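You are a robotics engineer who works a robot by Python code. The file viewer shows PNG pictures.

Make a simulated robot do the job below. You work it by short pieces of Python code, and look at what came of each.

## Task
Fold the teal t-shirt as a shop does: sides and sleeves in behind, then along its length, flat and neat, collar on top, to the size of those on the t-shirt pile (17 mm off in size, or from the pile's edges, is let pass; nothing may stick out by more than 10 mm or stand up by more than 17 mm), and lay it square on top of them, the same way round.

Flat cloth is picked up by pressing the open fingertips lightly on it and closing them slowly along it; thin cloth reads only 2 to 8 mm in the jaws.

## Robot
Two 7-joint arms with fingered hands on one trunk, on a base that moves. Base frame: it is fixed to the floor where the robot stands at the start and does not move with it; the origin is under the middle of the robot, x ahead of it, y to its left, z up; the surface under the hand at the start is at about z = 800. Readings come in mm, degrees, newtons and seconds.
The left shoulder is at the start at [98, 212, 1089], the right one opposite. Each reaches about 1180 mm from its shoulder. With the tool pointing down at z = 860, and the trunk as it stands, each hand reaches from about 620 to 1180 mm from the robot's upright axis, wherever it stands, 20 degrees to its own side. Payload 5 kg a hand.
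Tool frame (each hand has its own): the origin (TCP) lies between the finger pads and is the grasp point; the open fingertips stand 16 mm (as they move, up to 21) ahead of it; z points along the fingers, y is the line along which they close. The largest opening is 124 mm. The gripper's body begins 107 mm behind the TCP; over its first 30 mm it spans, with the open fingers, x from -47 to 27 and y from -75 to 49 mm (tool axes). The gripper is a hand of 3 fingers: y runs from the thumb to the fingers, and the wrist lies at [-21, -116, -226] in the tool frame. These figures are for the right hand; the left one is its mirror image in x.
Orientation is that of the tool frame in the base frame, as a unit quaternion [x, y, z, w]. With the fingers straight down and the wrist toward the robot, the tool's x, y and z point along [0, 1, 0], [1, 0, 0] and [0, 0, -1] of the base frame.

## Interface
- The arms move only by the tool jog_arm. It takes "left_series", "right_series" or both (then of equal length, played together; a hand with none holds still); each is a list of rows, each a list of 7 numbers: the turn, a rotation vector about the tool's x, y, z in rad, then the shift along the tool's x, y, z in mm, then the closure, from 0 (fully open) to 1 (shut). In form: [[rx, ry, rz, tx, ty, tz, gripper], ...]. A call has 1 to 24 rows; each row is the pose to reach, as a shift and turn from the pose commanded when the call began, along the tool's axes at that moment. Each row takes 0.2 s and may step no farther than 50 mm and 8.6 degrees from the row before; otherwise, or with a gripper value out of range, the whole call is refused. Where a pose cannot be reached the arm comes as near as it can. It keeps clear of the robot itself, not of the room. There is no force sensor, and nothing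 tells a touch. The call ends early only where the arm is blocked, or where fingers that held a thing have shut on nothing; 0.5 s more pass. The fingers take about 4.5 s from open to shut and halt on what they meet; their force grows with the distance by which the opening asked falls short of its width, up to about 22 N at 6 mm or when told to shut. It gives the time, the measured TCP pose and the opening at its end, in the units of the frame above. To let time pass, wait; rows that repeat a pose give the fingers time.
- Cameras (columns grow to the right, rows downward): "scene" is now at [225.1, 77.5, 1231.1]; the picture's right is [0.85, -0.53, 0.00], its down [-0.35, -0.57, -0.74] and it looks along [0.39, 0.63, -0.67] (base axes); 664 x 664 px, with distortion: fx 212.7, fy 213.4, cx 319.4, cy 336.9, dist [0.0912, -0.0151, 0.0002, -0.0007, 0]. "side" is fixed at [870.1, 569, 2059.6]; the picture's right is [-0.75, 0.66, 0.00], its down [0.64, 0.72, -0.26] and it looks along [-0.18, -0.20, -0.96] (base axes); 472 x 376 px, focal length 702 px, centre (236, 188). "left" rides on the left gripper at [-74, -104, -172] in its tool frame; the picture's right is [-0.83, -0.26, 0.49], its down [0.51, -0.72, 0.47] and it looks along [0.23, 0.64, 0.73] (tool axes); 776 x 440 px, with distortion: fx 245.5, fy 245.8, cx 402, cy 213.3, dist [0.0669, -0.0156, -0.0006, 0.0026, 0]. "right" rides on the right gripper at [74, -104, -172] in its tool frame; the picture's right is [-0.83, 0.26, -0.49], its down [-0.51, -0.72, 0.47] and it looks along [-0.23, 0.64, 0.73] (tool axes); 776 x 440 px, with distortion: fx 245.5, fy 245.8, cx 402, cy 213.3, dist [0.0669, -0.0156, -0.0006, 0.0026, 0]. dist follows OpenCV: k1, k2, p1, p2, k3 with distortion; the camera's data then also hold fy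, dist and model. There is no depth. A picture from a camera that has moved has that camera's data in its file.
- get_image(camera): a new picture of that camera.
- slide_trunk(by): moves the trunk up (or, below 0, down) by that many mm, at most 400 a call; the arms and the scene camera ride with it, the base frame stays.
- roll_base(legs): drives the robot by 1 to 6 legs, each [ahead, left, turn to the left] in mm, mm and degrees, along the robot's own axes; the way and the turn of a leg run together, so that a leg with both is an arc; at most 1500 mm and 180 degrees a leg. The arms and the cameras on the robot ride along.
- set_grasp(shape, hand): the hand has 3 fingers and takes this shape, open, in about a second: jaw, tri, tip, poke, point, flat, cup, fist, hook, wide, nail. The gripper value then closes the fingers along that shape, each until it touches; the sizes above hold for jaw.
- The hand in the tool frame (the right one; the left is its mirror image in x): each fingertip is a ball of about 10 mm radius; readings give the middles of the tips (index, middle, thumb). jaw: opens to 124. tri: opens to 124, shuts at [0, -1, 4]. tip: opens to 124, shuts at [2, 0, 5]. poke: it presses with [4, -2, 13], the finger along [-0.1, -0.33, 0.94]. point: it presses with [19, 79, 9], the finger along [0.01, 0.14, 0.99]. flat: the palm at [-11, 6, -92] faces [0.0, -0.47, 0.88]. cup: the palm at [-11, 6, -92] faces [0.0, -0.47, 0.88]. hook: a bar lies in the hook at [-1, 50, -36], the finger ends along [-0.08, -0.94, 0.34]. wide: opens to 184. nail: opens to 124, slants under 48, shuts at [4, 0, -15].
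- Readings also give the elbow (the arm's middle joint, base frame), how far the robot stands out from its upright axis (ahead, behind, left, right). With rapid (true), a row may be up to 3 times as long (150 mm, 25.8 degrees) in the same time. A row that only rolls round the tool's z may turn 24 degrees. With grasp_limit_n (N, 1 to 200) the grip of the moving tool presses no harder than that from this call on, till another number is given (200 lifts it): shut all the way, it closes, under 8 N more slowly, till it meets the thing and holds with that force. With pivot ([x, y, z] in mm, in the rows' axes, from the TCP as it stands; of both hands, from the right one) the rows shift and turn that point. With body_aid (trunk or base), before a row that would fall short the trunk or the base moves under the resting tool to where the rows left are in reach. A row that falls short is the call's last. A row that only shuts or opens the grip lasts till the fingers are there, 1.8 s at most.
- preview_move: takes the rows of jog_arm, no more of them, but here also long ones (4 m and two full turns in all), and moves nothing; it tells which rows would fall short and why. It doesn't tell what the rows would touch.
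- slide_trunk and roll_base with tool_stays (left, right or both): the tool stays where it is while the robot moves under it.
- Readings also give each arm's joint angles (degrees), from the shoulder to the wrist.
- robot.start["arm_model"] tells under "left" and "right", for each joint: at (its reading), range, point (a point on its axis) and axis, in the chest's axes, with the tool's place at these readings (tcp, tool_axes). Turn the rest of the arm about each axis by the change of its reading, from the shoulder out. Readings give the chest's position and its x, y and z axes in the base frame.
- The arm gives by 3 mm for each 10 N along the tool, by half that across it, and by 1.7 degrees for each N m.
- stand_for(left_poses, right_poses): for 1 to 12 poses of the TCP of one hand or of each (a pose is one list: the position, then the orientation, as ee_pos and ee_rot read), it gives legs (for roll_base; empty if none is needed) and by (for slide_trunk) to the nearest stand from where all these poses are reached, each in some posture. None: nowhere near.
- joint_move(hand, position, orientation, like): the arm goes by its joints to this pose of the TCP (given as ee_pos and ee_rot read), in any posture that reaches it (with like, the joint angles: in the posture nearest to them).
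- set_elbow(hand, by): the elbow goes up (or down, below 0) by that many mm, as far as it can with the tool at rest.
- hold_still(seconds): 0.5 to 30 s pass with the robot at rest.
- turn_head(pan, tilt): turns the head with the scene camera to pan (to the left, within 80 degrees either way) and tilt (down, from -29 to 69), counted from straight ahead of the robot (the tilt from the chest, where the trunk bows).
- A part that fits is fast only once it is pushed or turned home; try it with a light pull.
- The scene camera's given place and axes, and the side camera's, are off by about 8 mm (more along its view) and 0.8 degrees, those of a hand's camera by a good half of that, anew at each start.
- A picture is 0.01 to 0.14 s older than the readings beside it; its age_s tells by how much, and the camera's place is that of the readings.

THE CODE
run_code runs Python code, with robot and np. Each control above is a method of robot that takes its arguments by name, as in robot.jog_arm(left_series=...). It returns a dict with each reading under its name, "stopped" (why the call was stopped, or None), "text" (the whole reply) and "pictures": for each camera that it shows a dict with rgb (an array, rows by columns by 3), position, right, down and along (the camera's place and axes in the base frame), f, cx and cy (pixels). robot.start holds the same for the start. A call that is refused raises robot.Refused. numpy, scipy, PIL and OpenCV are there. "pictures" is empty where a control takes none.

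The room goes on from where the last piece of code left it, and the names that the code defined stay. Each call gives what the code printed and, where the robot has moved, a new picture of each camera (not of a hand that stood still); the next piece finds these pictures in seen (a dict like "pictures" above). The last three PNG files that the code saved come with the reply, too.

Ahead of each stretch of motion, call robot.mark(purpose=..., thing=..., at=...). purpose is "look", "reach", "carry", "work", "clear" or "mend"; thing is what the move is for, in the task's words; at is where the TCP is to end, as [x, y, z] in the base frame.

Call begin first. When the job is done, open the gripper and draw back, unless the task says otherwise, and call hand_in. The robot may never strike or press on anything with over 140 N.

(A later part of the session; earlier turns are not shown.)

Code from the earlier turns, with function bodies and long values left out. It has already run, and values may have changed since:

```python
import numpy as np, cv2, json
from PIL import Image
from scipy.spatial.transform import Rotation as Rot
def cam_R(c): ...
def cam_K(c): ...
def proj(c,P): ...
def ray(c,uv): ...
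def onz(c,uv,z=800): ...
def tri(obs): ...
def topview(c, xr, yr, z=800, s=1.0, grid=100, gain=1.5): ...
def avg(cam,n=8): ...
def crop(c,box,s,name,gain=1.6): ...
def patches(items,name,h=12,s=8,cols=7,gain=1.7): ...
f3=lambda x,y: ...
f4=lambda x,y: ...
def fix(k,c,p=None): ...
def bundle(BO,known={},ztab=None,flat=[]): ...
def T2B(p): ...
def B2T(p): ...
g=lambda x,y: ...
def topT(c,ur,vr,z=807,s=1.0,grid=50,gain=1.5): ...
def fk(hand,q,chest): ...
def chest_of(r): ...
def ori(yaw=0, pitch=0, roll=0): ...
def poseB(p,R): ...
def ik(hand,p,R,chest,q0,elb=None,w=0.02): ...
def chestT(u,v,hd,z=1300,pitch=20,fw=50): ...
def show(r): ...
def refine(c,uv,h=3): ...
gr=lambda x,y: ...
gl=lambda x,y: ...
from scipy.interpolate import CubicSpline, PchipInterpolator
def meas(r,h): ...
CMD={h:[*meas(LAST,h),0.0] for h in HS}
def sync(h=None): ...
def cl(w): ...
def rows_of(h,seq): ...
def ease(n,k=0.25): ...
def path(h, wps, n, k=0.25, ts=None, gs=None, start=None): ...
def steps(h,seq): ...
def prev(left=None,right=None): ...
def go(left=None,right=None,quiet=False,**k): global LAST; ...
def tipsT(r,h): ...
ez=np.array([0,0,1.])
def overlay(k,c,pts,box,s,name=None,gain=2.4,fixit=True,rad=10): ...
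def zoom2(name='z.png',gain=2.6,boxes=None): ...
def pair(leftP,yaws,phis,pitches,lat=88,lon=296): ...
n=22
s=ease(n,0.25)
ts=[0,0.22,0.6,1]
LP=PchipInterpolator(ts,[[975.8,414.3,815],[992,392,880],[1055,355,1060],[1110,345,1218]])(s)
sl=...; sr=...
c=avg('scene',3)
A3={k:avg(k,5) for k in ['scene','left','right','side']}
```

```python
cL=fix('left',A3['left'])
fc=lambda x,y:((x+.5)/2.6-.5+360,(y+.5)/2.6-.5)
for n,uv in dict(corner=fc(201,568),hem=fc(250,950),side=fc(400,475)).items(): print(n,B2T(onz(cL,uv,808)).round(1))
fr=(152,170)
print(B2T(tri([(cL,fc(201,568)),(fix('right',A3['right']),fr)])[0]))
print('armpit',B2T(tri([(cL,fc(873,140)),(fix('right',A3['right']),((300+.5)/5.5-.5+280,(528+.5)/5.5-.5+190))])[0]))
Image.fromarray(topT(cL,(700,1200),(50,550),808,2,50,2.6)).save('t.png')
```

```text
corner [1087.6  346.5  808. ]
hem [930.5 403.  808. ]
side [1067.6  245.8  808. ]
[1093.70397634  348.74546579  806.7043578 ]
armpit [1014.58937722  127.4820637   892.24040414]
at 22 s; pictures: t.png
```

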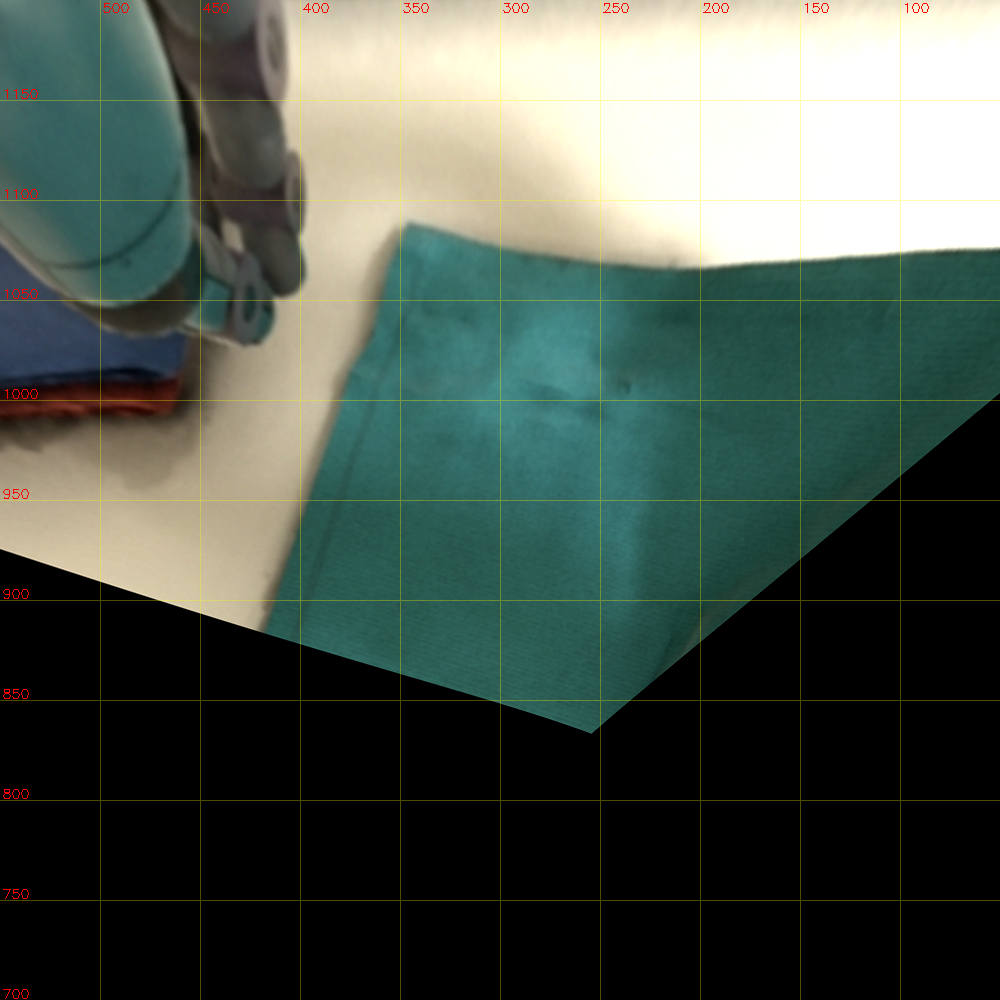

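```python
def ev(yaw): 
    a=np.radians(yaw); return np.array([np.cos(a),np.sin(a),0]),np.array([-np.sin(a),np.cos(a),0])
a1,a2=ev(-19)
gL=np.array([1089,347,0])-42*a1-30*a2; RL=ori(-19,1)
robot.mark(purpose='mend',thing='teal t-shirt',at=list(T2B(gL+ez*813.5)))
sl=path('left',[(gL+ez*850,RL,cl(50)),(gL+ez*813.5,RL,cl(50))],11,k=0.3,ts=[0,0.7,1],gs=cl(50))
sr=path('right',[([1026,98,940],CMD['right'][1],1.0)],11,k=0.3)
r=go(sl,sr)
zoom2()
```

```text
t 24.6 stopped: None
  left [1039.7  332.3  815.5] err [0.2 0.  2. ] [-0.   0.   0.1] w 48.0 elb [ 579.  506. 1277.] q [-60.0, 143.0, 49.0, 72.0, 100.0, -18.0, 11.0] tips [[-9.0, 34.6, 4.7], [14.8, 35.6, 5.0], [-0.2, -35.8, 3.2]]
  right [1026.    97.6  940.4] err [ 0.  -0.4  0.4] [-0.  0.  0.] w 3.9 elb [ 695. -305. 1139.] q [98.0, 20.0, -78.0, 84.0, 36.0, -82.0, 73.0] tips [[7.9, 7.9, 4.1], [-16.0, 8.9, 4.6], [0.4, -3.0, 0.4]]
at 25 s; pictures: scene, right, left, side, z.png
```

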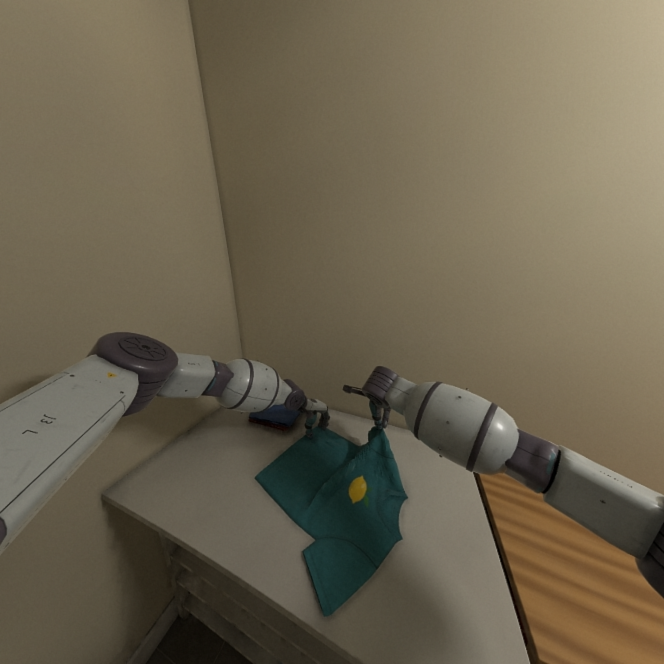

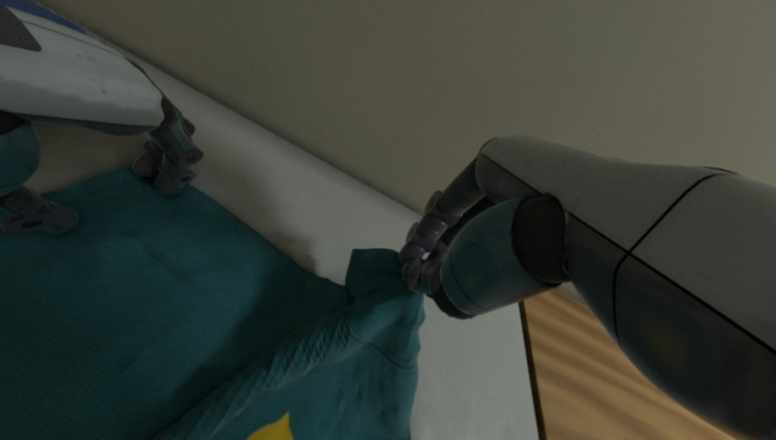

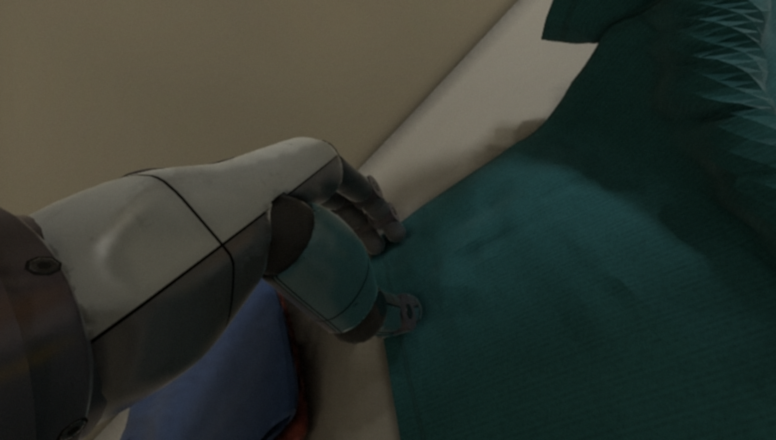

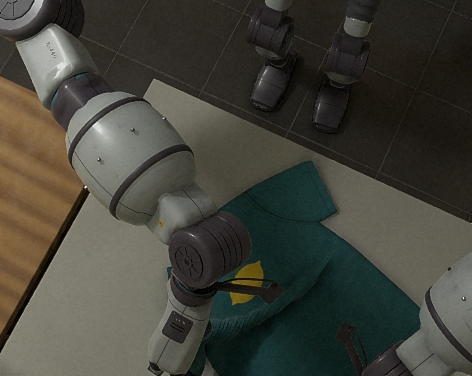

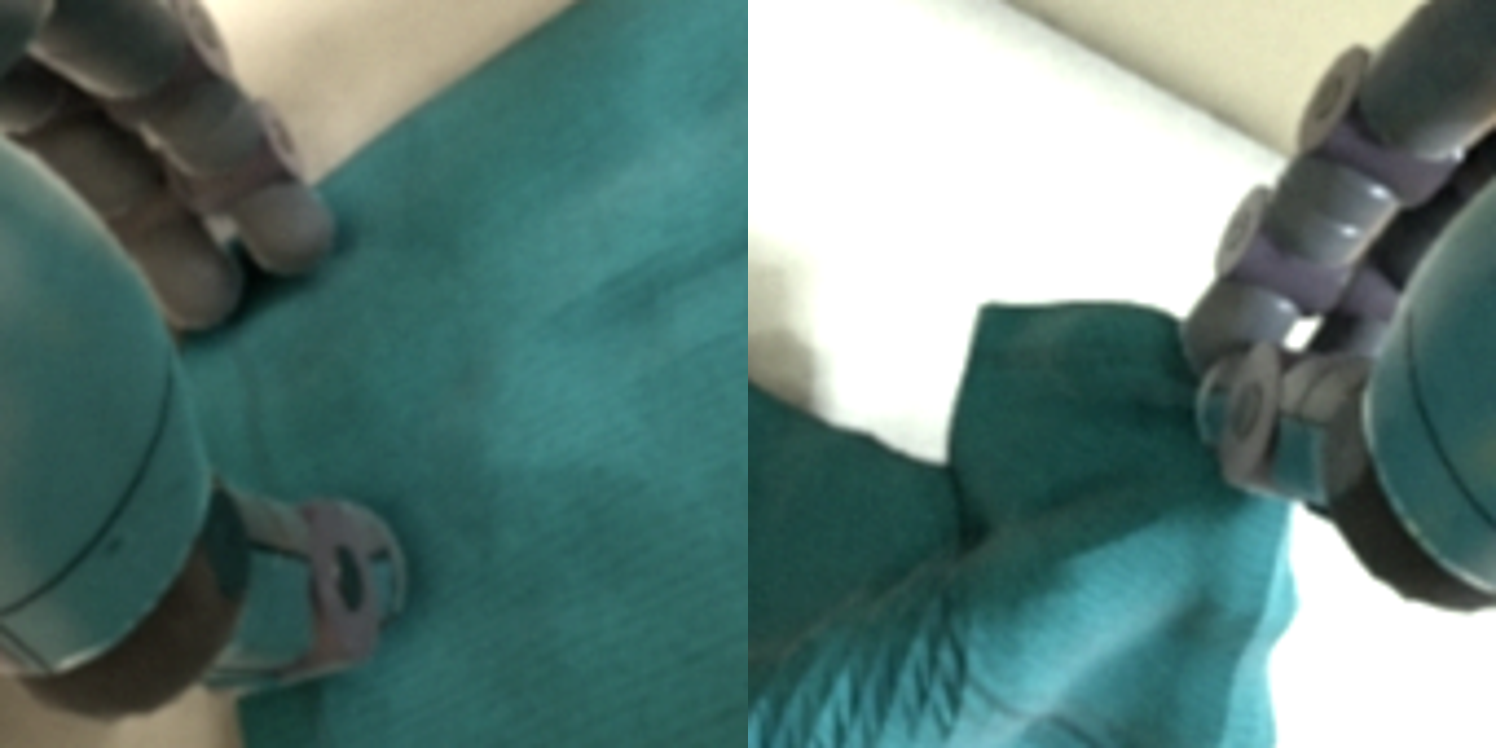

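```python
sl=path('left',[(gL-26*a1+ez*813,RL,1.0)],12,k=0)
r=go(sl+sl[-1:]*2)
c=robot.get_image(camera='right')['pictures']['right']; crop(c,(0,90,260,300),5,'a.png',3.0)
print(r['right_width'])
```

```text
t 27.5 stopped: None
  left [1016.1  340.5  814.3] err [ 1.2 -0.2  1.3] [-0.2 -0.2  0.2] w 10.2 elb [ 567.  519. 1293.] q [-57.0, 142.0, 45.0, 77.0, 95.0, -16.0, 18.0] tips [[-9.3, 12.0, 3.8], [15.8, 11.8, 4.0], [-0.9, -7.4, 0.9]]
3.9
at 28 s; pictures: scene, left, side, a.png
```

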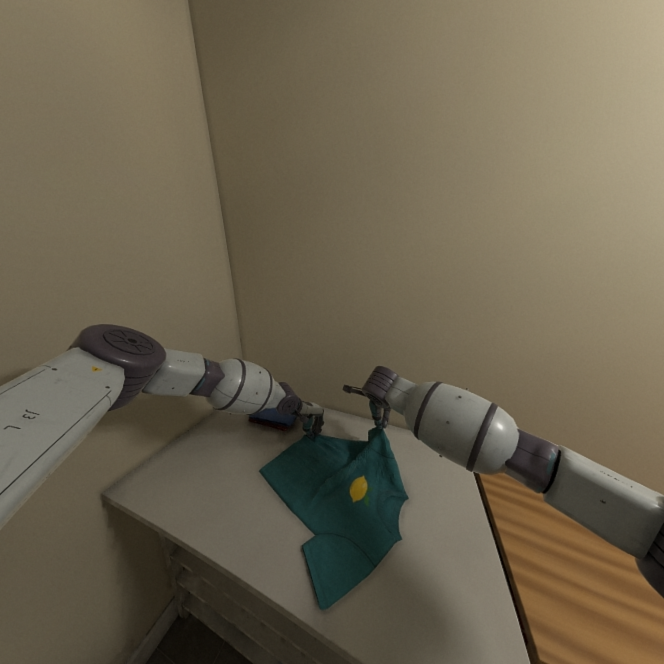

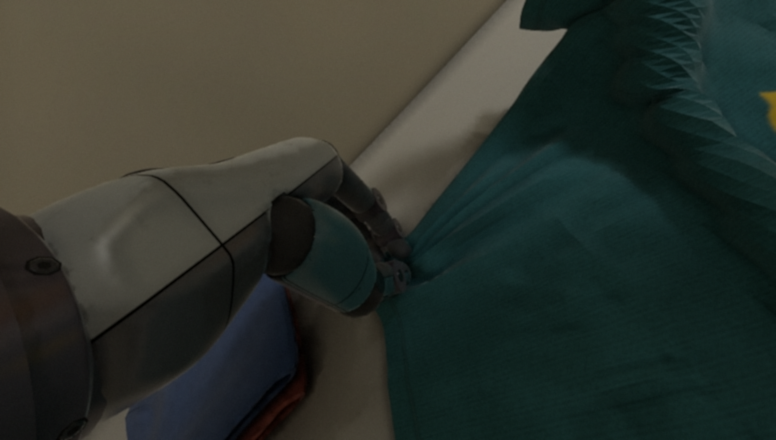

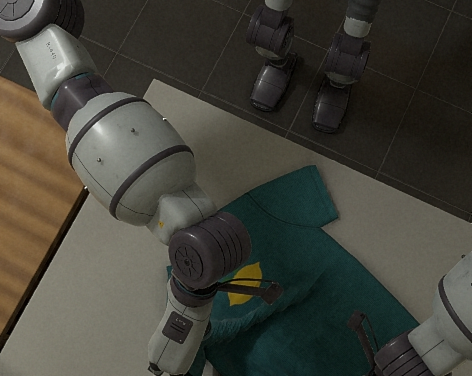

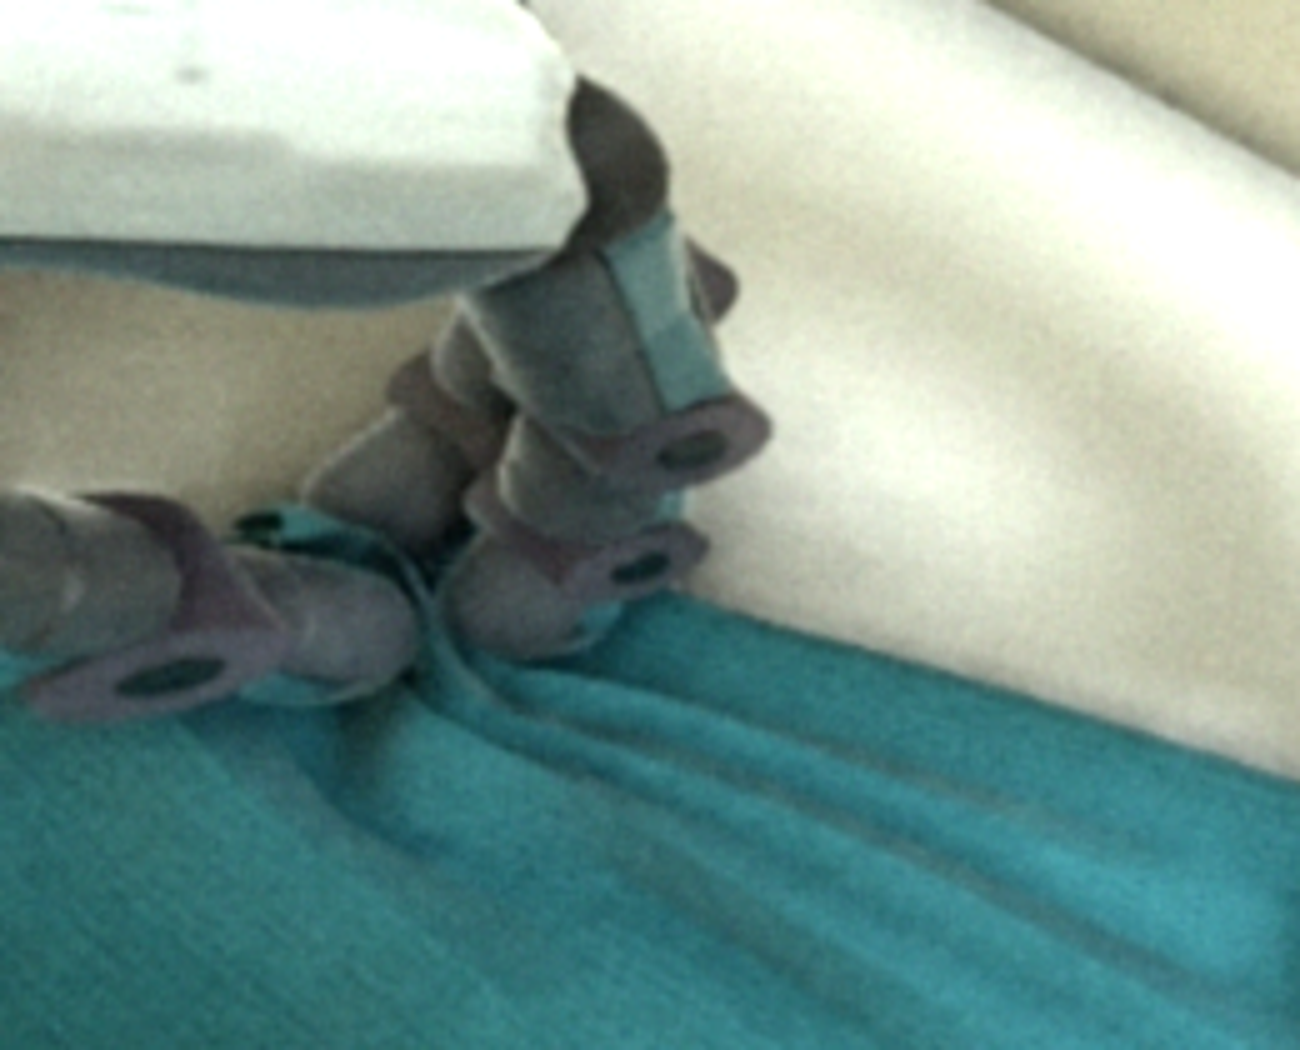

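```python
n=22; s=ease(n,0.25)
LP=PchipInterpolator([0,0.22,0.6,1],[CMD['left'][0],[1025,338,890],[1068,335,1060],[1110,335,1218]])(s)
d0=CMD['right'][0]-CMD['left'][0]
dd=PchipInterpolator([0,0.3,1],[d0,[0,-268,85],[0,-270,85]])(s)
sl=[(p,ori(np.interp(t,[0,0.5,1],[-19,0,0]),np.interp(t,[0,0.2,1],[1,1,15])),1.0) for p,t in zip(LP,s)]
sr=[(p+d,ori(np.interp(t,[0,0.5,1],[-5,0,0]),np.interp(t,[0,0.2,1],[2,2,15])),1.0) for p,d,t in zip(LP,dd,s)]
robot.mark(purpose='work',thing='teal t-shirt',at=list(T2B(sl[-1][0])))
r=go(sl,sr)
c=robot.get_image(camera='scene')['pictures']['scene']; crop(c,(220,240,460,500),4.5,'s.png',2.0)
```

```text
t 32.5 stopped: None
  left [1110.8  335.2 1217.8] err [ 0.8  0.2 -0.2] [ 0.2  0.1 -0.1] w 5.1 elb [ 527.  509. 1452.] q [-34.0, 142.0, 55.0, 77.0, 84.0, -37.0, 42.0] tips [[-8.6, 12.4, 5.0], [14.9, 10.6, 3.2], [0.3, -6.7, 2.5]]
  right [1110.1   64.8 1303.3] err [ 0.1 -0.2  0.3] [ 0.  -0.   0.2] w 3.9 elb [ 711. -296. 1322.] q [120.0, 19.0, -70.0, 74.0, 45.0, -83.0, 54.0] tips [[7.9, 7.9, 4.1], [-16.0, 8.9, 4.6], [0.4, -3.0, 0.4]]
at 33 s; pictures: scene, right, left, side, s.png
```

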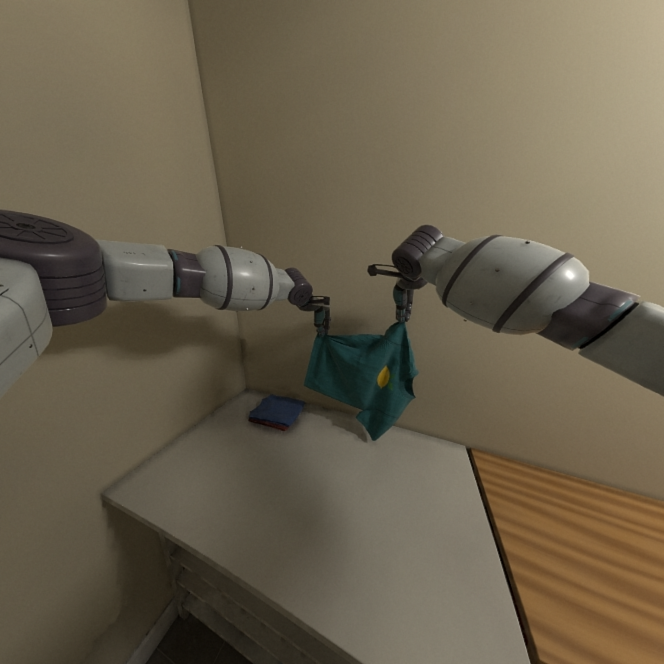

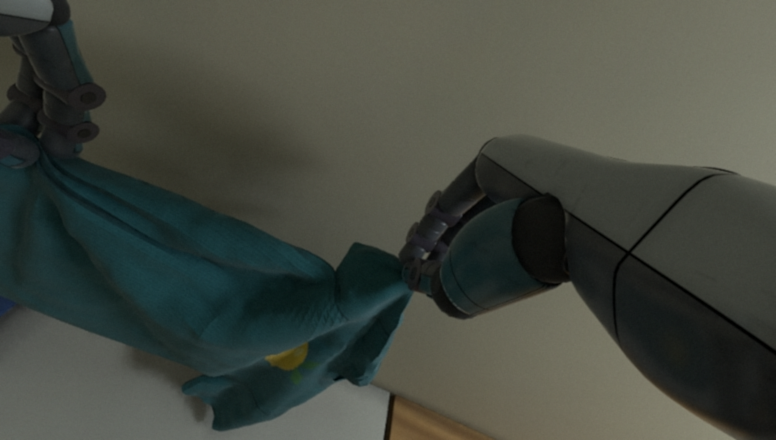

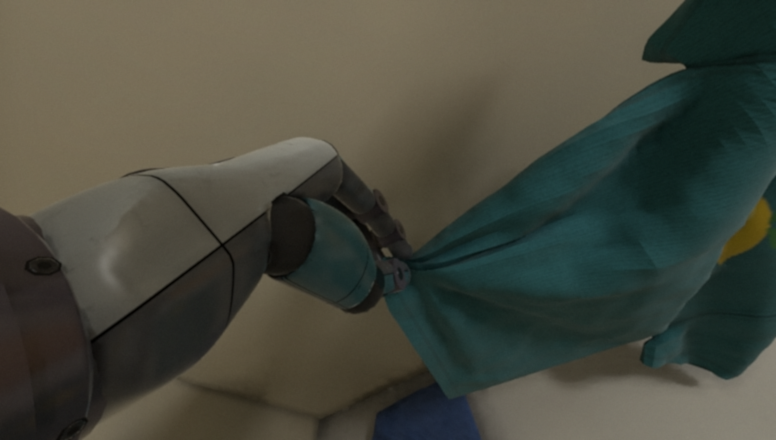

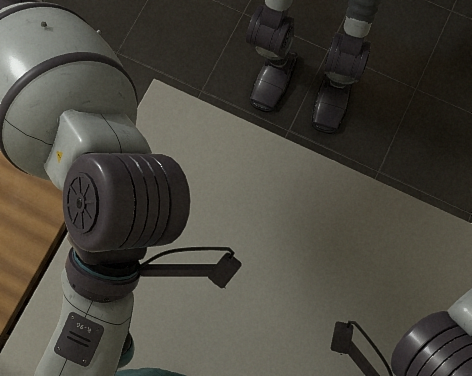

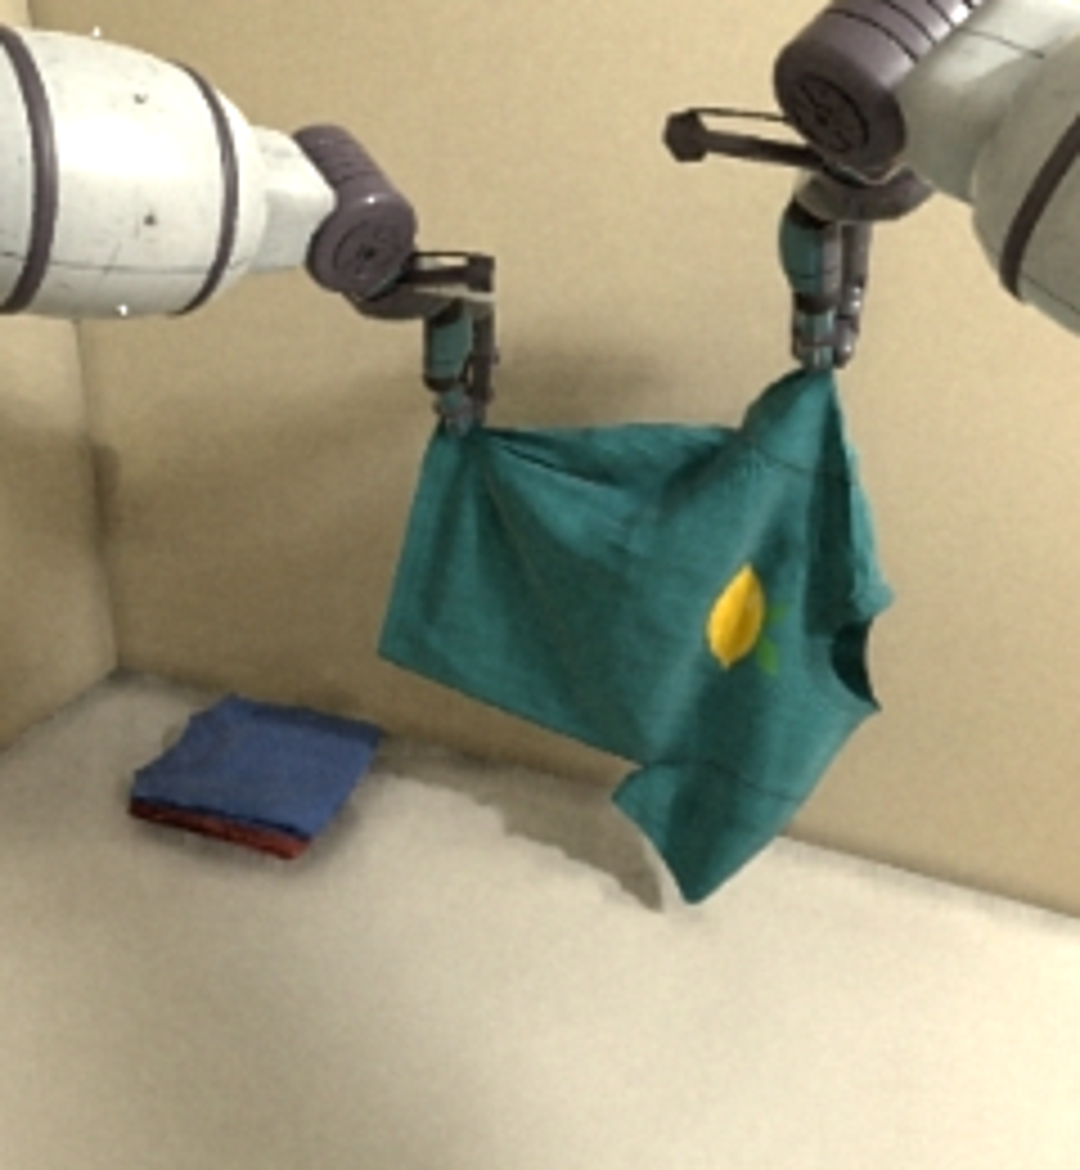

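```python
A4={k:robot.get_image(camera=k)['pictures'][k] for k in ['scene','left','right']}
cs,cl_,cr=[fix(k,A4[k]) for k in ['scene','left','right']]
gs_=lambda x,y:((x+.5)/4.5-.5+220,(y+.5)/4.5-.5+240)
for n,o in dict(tip=[(cs,gs_(693,903)),(cl_,(729,378)),(cr,(213,429))],slL=[(cs,gs_(611,798)),(cl_,(645,366)),(cr,(182,389))],hem=[(cs,gs_(378,655)),(cl_,(447,398))],apTop=[(cs,gs_(742,430)),(cl_,(686,67)),(cr,(335,270))]).items():
    p,e=tri(o); print(n,B2T(p).round(0),e)
crop(A4['scene'],(290,300,430,450),7,'s.png',2.4)
```

```text
tip [1061.  116.  837.] [2.8, 4.6, 7.1]
slL [1079.  189.  902.] [1.0, 3.2, 3.3]
hem [1085.  417.  987.] [0.9, 0.9]
apTop [1123.  111. 1235.] [1.2, 2.4, 2.5]
at 33 s; pictures: s.png
```

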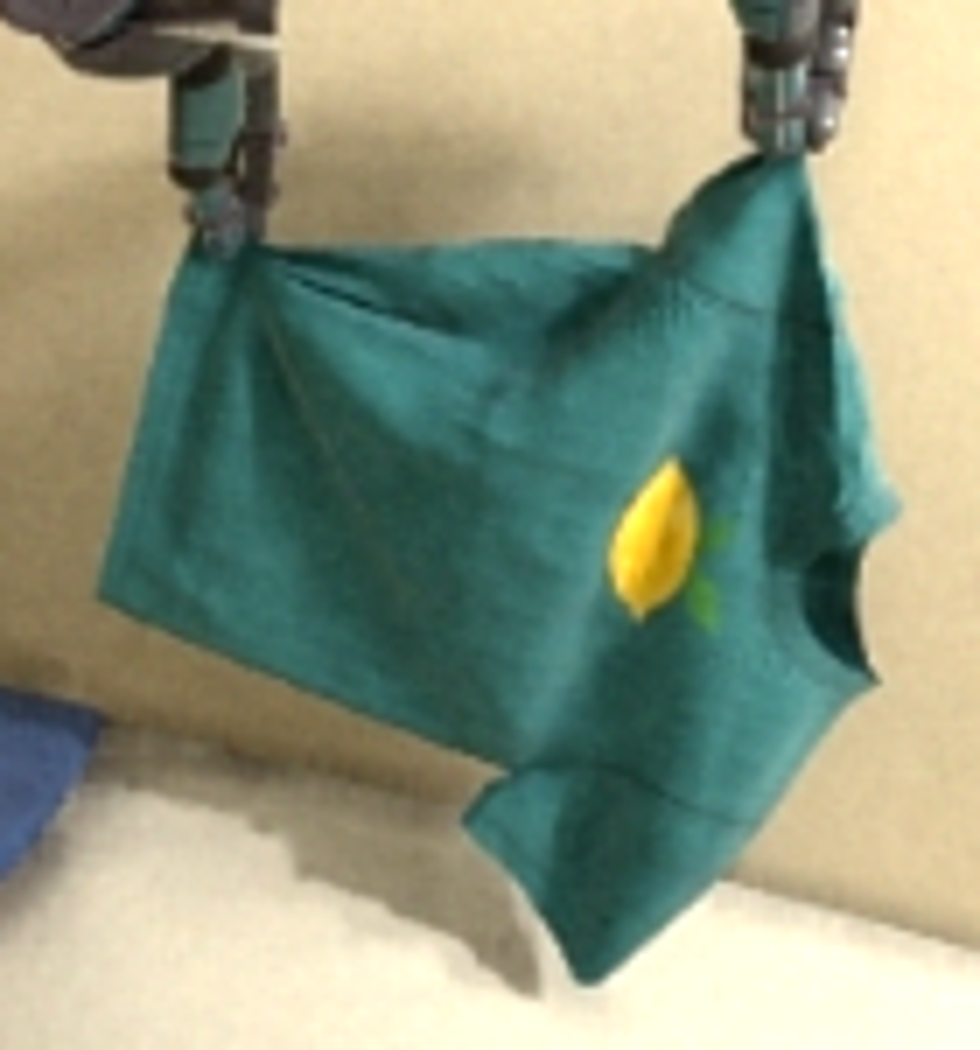

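```python
RP=np.array([[1110,65,1303],[1138,66,1286],[1120,68,1270],[1065,70,1250],[995,72,1205],[890,74,1108],[790,75,1012],[715,75,945]],float)
seg=np.r_[0,np.cumsum(np.linalg.norm(np.diff(RP,axis=0),axis=1)*np.array([2.0,2.0,1.4,1.1,1,1,1]))]; seg/=seg[-1]
n=24; s=ease(n,0.15)
PR=PchipInterpolator(seg,RP)(s)
dd=PchipInterpolator([0,0.3,1],[[0,270,-85],[0,260,-118],[5,260,-113]])(s)
sr=[(p,ori(0,np.interp(t,[0,1],[15,10])),1.0) for p,t in zip(PR,s)]
sl=[(p+d,ori(0,np.interp(t,[0,1],[15,8])),1.0) for p,d,t in zip(PR,dd,s)]
kw=dict(left_series=rows_of('left',sl),right_series=rows_of('right',sr))
pv=robot.preview_move(**kw); print(pv['text'],steps('left',sl),steps('right',sr))
if 'every row is in reach' in pv['text']:
    robot.mark(purpose='work',thing='teal t-shirt',at=list(T2B(sl[-1][0])))
    r=go(sl,sr)
    c=robot.get_image(camera='scene')['pictures']['scene']; crop(c,(220,400,480,664),4.2,'s.png',2.0)
```

```text
every row is in reach
left fingertips at the last pose, as now bent (base frame): [[550.0, 583.0, 828.0], [540.0, 605.0, 830.0], [529.0, 584.0, 829.0]]
right fingertips at the last pose, as now bent (base frame): [[636.0, 356.0, 942.0], [646.0, 334.0, 942.0], [629.0, 344.0, 944.0]] (np.float64(31.7), np.float64(0.3)) (np.float64(32.0), np.float64(0.2))
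t 38.4 stopped: None
  left [720.1 335.2 831.7] err [ 0.1  0.2 -0.3] [0.2 0.2 0. ] w 5.1 elb [ 370.  657. 1291.] q [-50.0, 113.0, 37.0, 130.0, 11.0, -48.0, 97.0] tips [[-8.6, 12.4, 5.0], [14.9, 10.6, 3.2], [0.3, -6.7, 2.5]]
  right [715.4  74.7 944.6] err [ 0.4 -0.3 -0.4] [-0.1 -0.1  0.1] w 3.9 elb [ 664. -377. 1105.] q [93.0, 29.0, -88.0, 133.0, 24.0, -108.0, 97.0] tips [[7.9, 7.9, 4.1], [-16.0, 8.9, 4.6], [0.4, -3.0, 0.4]]
at 39 s; pictures: scene, right, left, side, s.png
```

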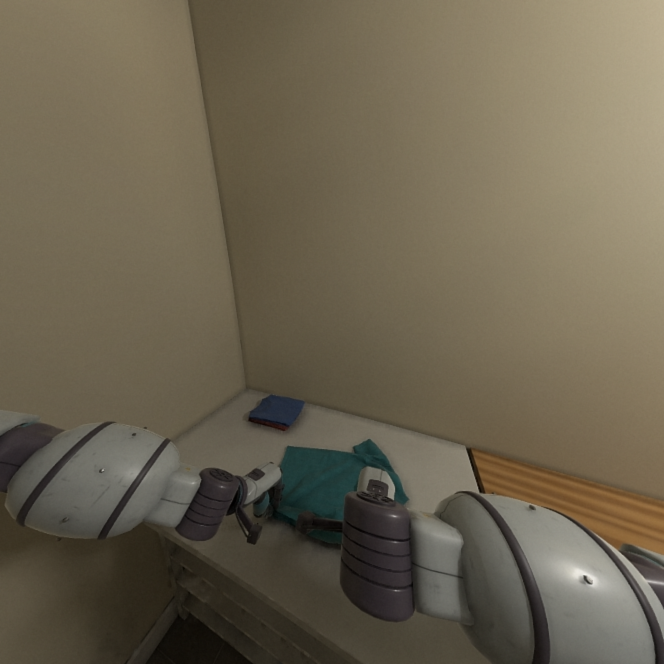

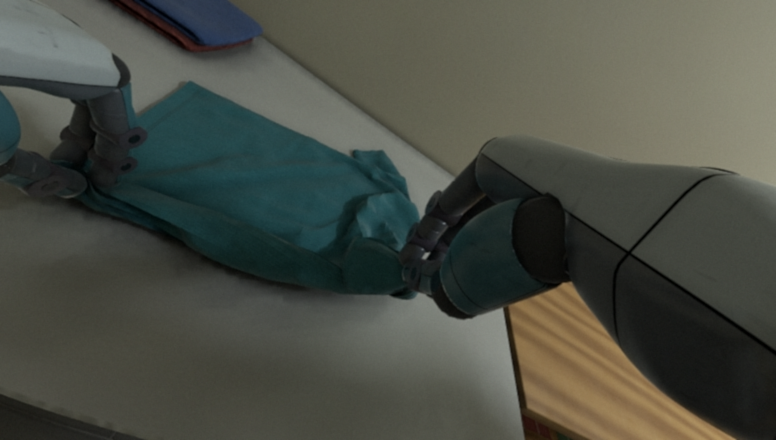

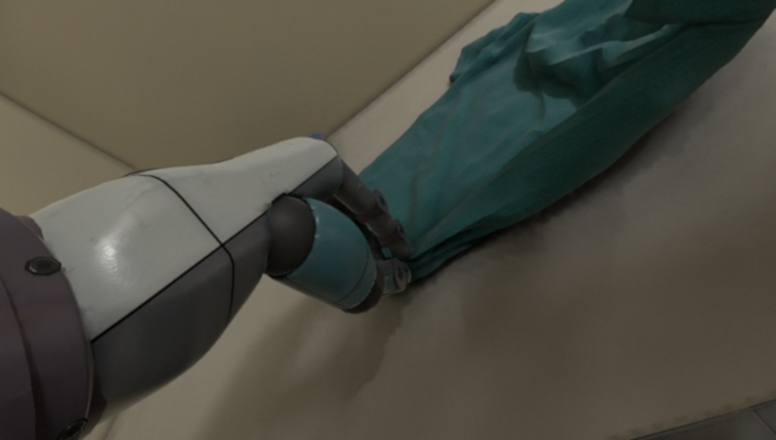

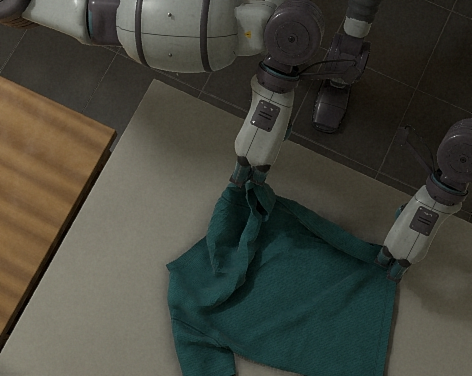

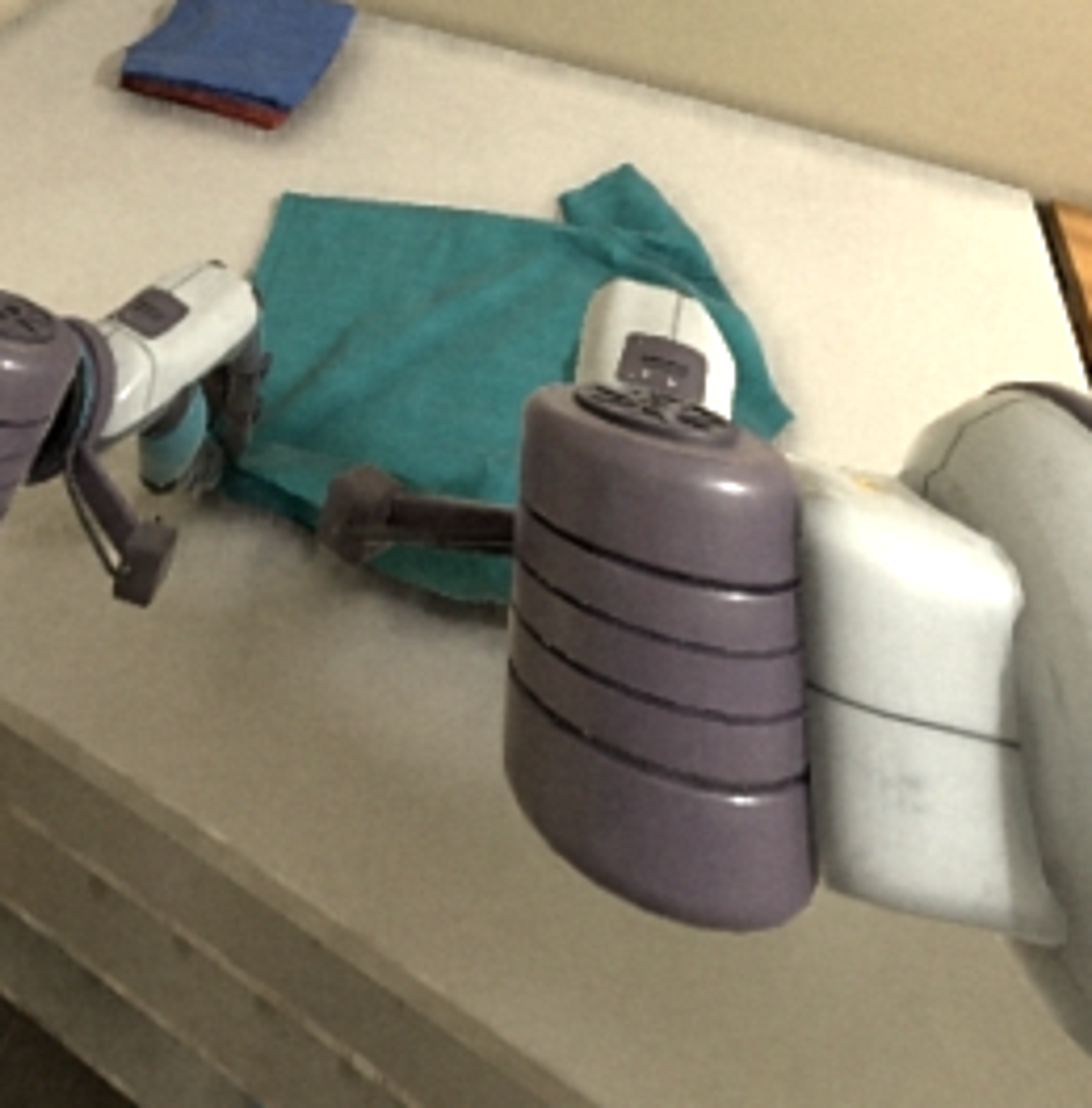

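```python
A5={k:avg(k,4) for k in ['scene','left','right','side']}
crop(A5['side'],(140,150,420,376),5,'a.png',2.6)
crop(A5['right'],(60,60,480,330),3.4,'b.png',2.8)
crop(A5['left'],(340,0,776,300),3.2,'c.png',2.8)
```

```text
at 39 s; pictures: a.png, b.png, c.png
```

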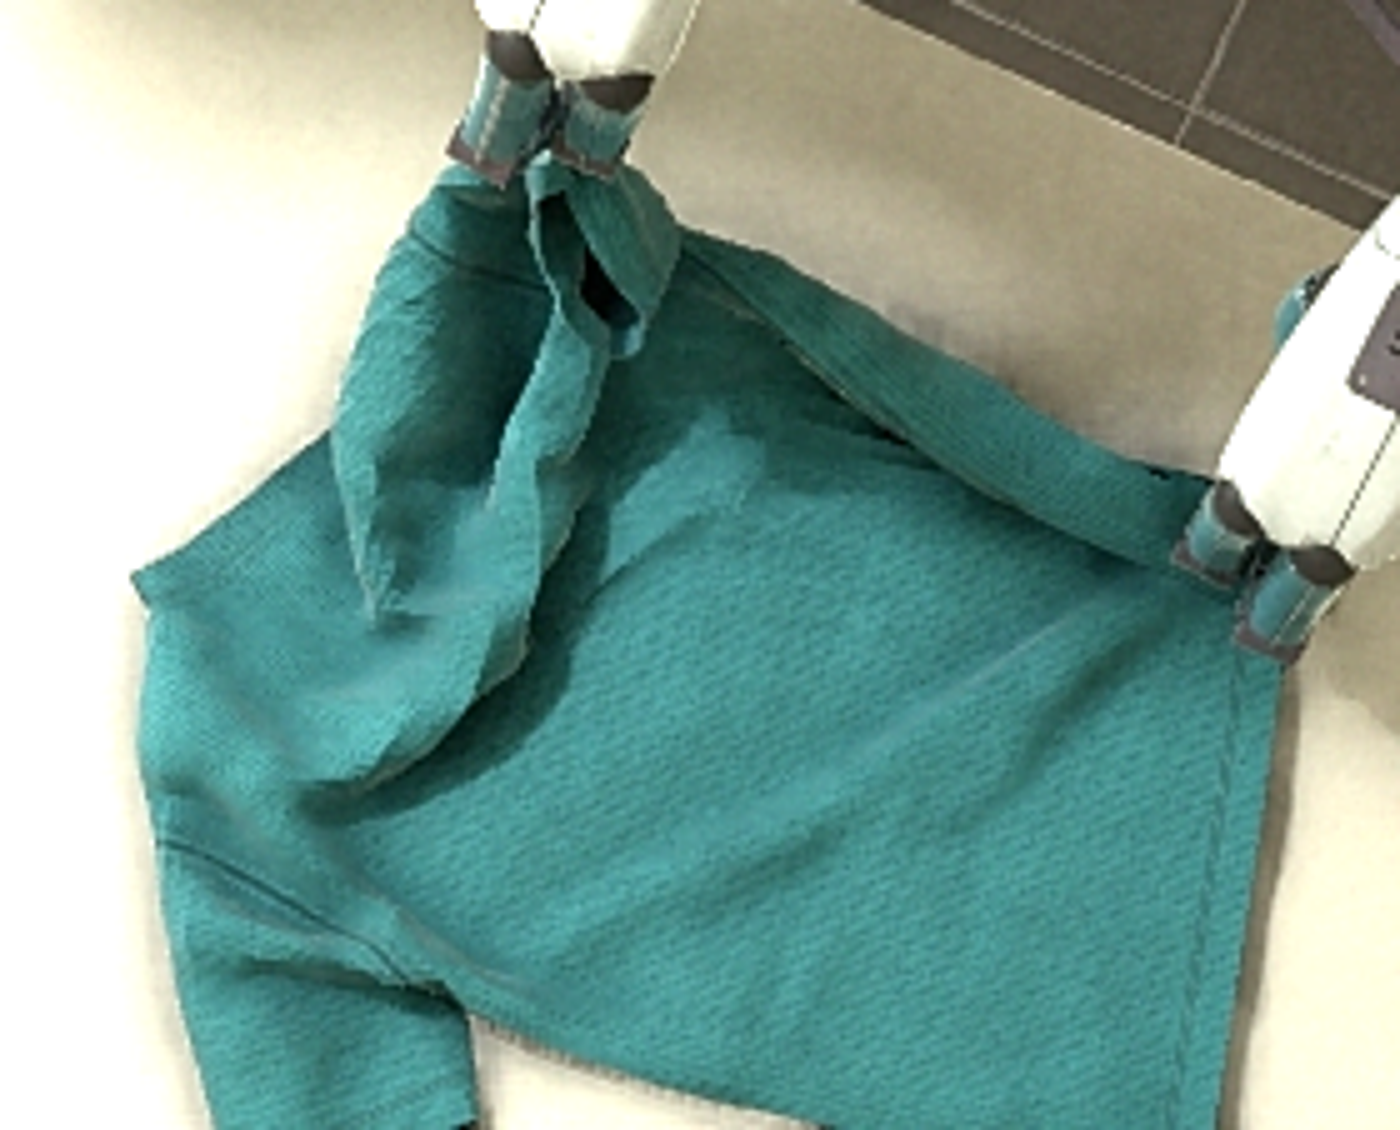

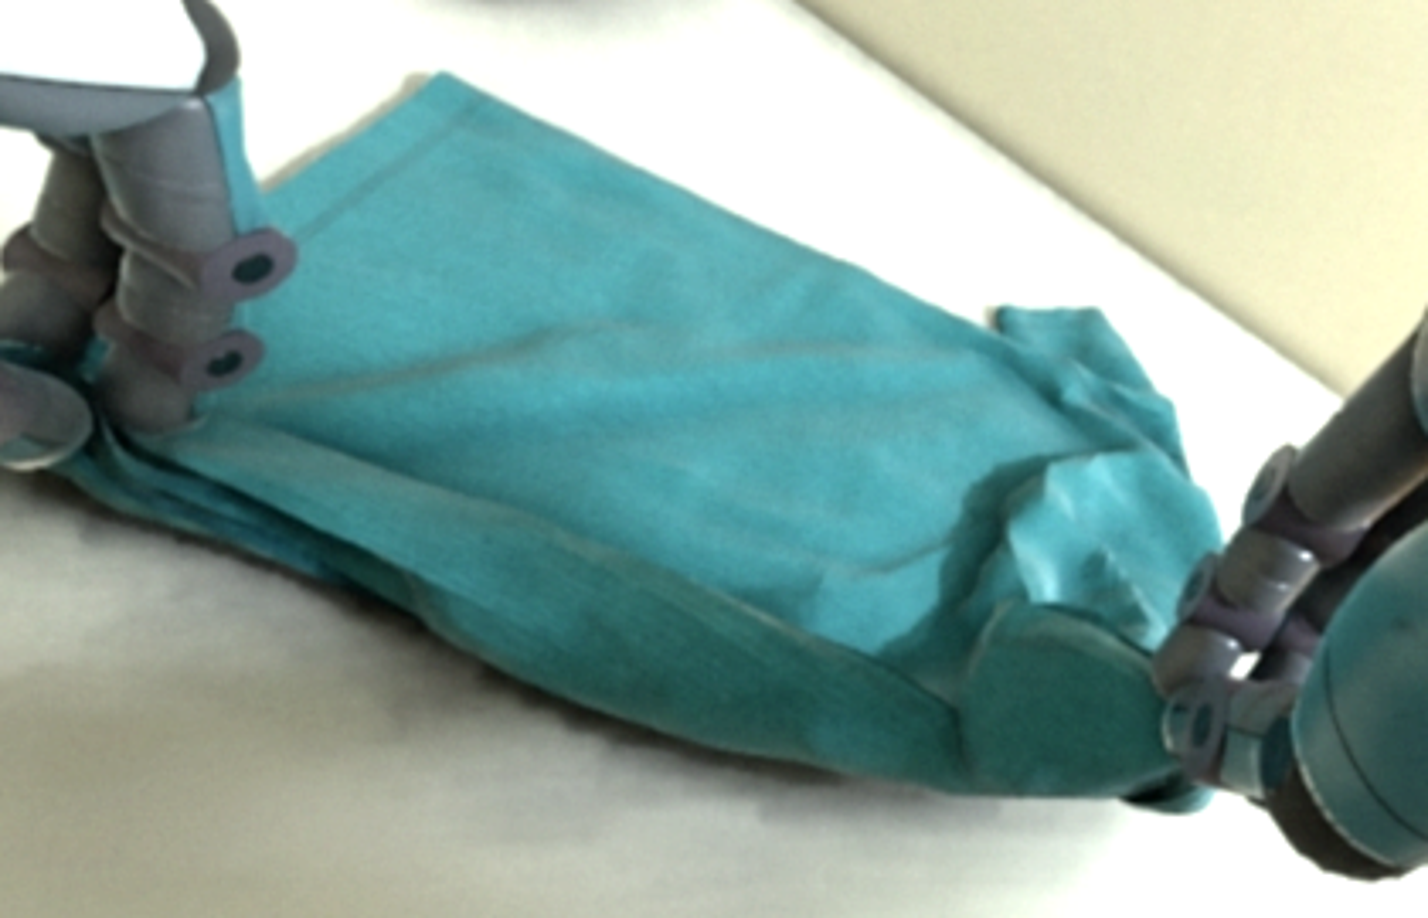

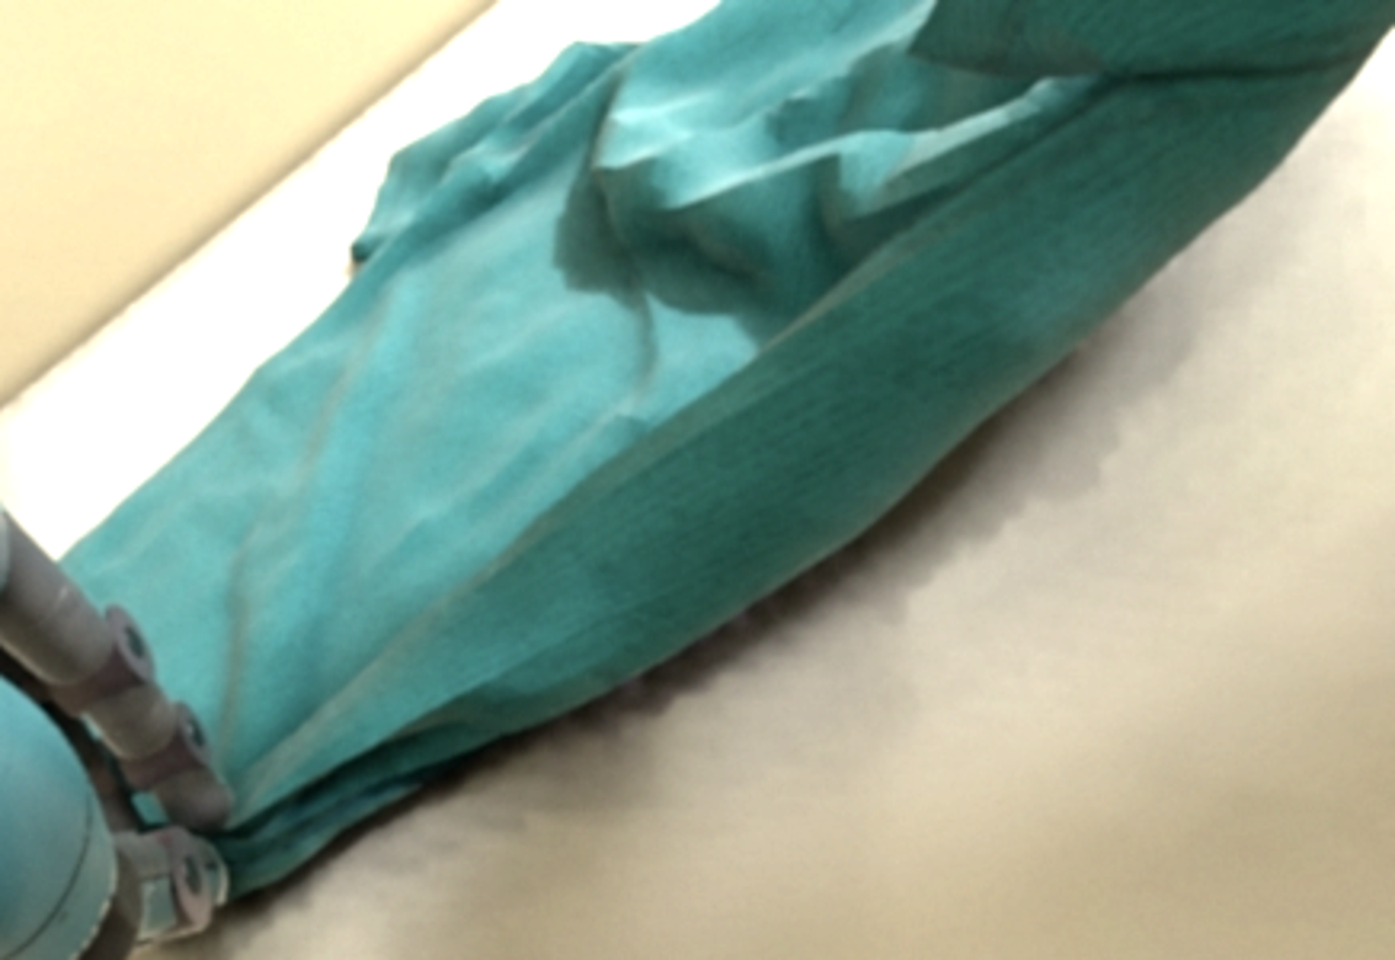

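```python
a=topT(fix('side',A5['side']),(560,1140),(-150,450),808,1.25,50,2.4)
b=topT(fix('scene',A5['scene']),(560,1140),(-150,450),808,1.25,50,2.0)
Image.fromarray(np.hstack([a,b])).save('t.png')
```

```text
at 39 s; pictures: t.png
```

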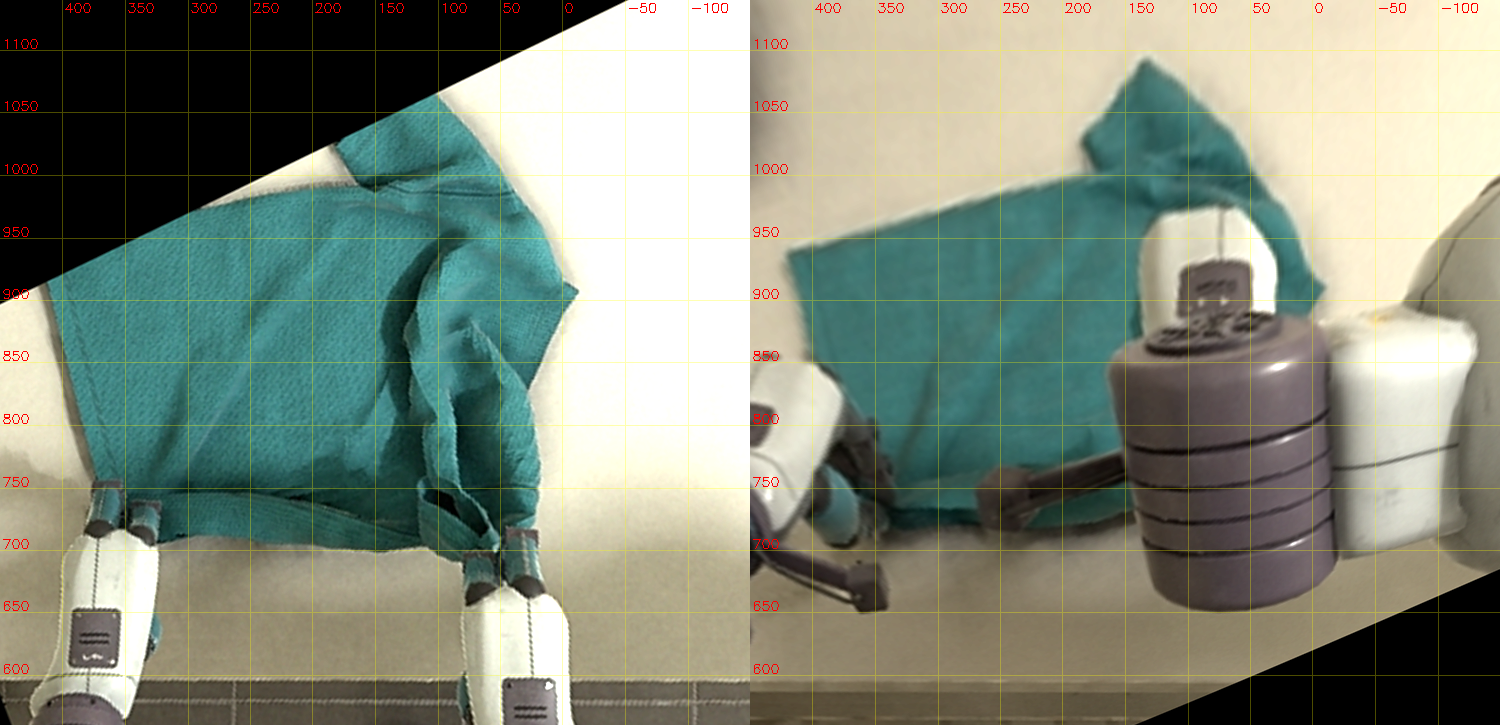

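```python
sl=path('left',[([699,334,822],ori(8,6),1.0)],9,k=0.3)
sr=path('right',[([680,52,885],ori(6,8),1.0),([655,40,832],ori(10,6),1.0)],9,k=0.3)
pv=robot.preview_move(left_series=rows_of('left',sl),right_series=rows_of('right',sr)); print(pv['text'])
if 'every row is in reach' in pv['text']:
    robot.mark(purpose='work',thing='teal t-shirt',at=list(T2B(sr[-1][0])))
    r=go(sl,sr)
    c=avg('side',3); crop(c,(110,100,440,376),4.2,'a.png',2.6)
```

```text
every row is in reach
left fingertips at the last pose, as now bent (base frame): [[532.0, 576.0, 818.0], [518.0, 596.0, 820.0], [511.0, 574.0, 819.0]]
right fingertips at the last pose, as now bent (base frame): [[592.0, 301.0, 828.0], [606.0, 281.0, 829.0], [587.0, 288.0, 831.0]]
t 41.0 stopped: None
  left [699.5 333.9 821.4] err [ 0.5 -0.1 -0.6] [-0.1 -0.   0. ] w 5.4 elb [ 389.  649. 1296.] q [-50.0, 115.0, 35.0, 132.0, 12.0, -56.0, 106.0] tips [[-8.2, 12.0, 5.0], [14.9, 10.6, 3.2], [1.0, -7.1, 1.9]]
  right [655.5  39.2 831.2] err [ 0.5 -0.8 -0.8] [ 0. -0. -0.] w 3.9 elb [ 615. -438. 1066.] q [86.0, 36.0, -98.0, 136.0, 13.0, -94.0, 95.0] tips [[7.9, 7.9, 4.1], [-16.0, 8.9, 4.6], [0.4, -3.0, 0.4]]
at 41 s; pictures: scene, right, left, side, a.png
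```

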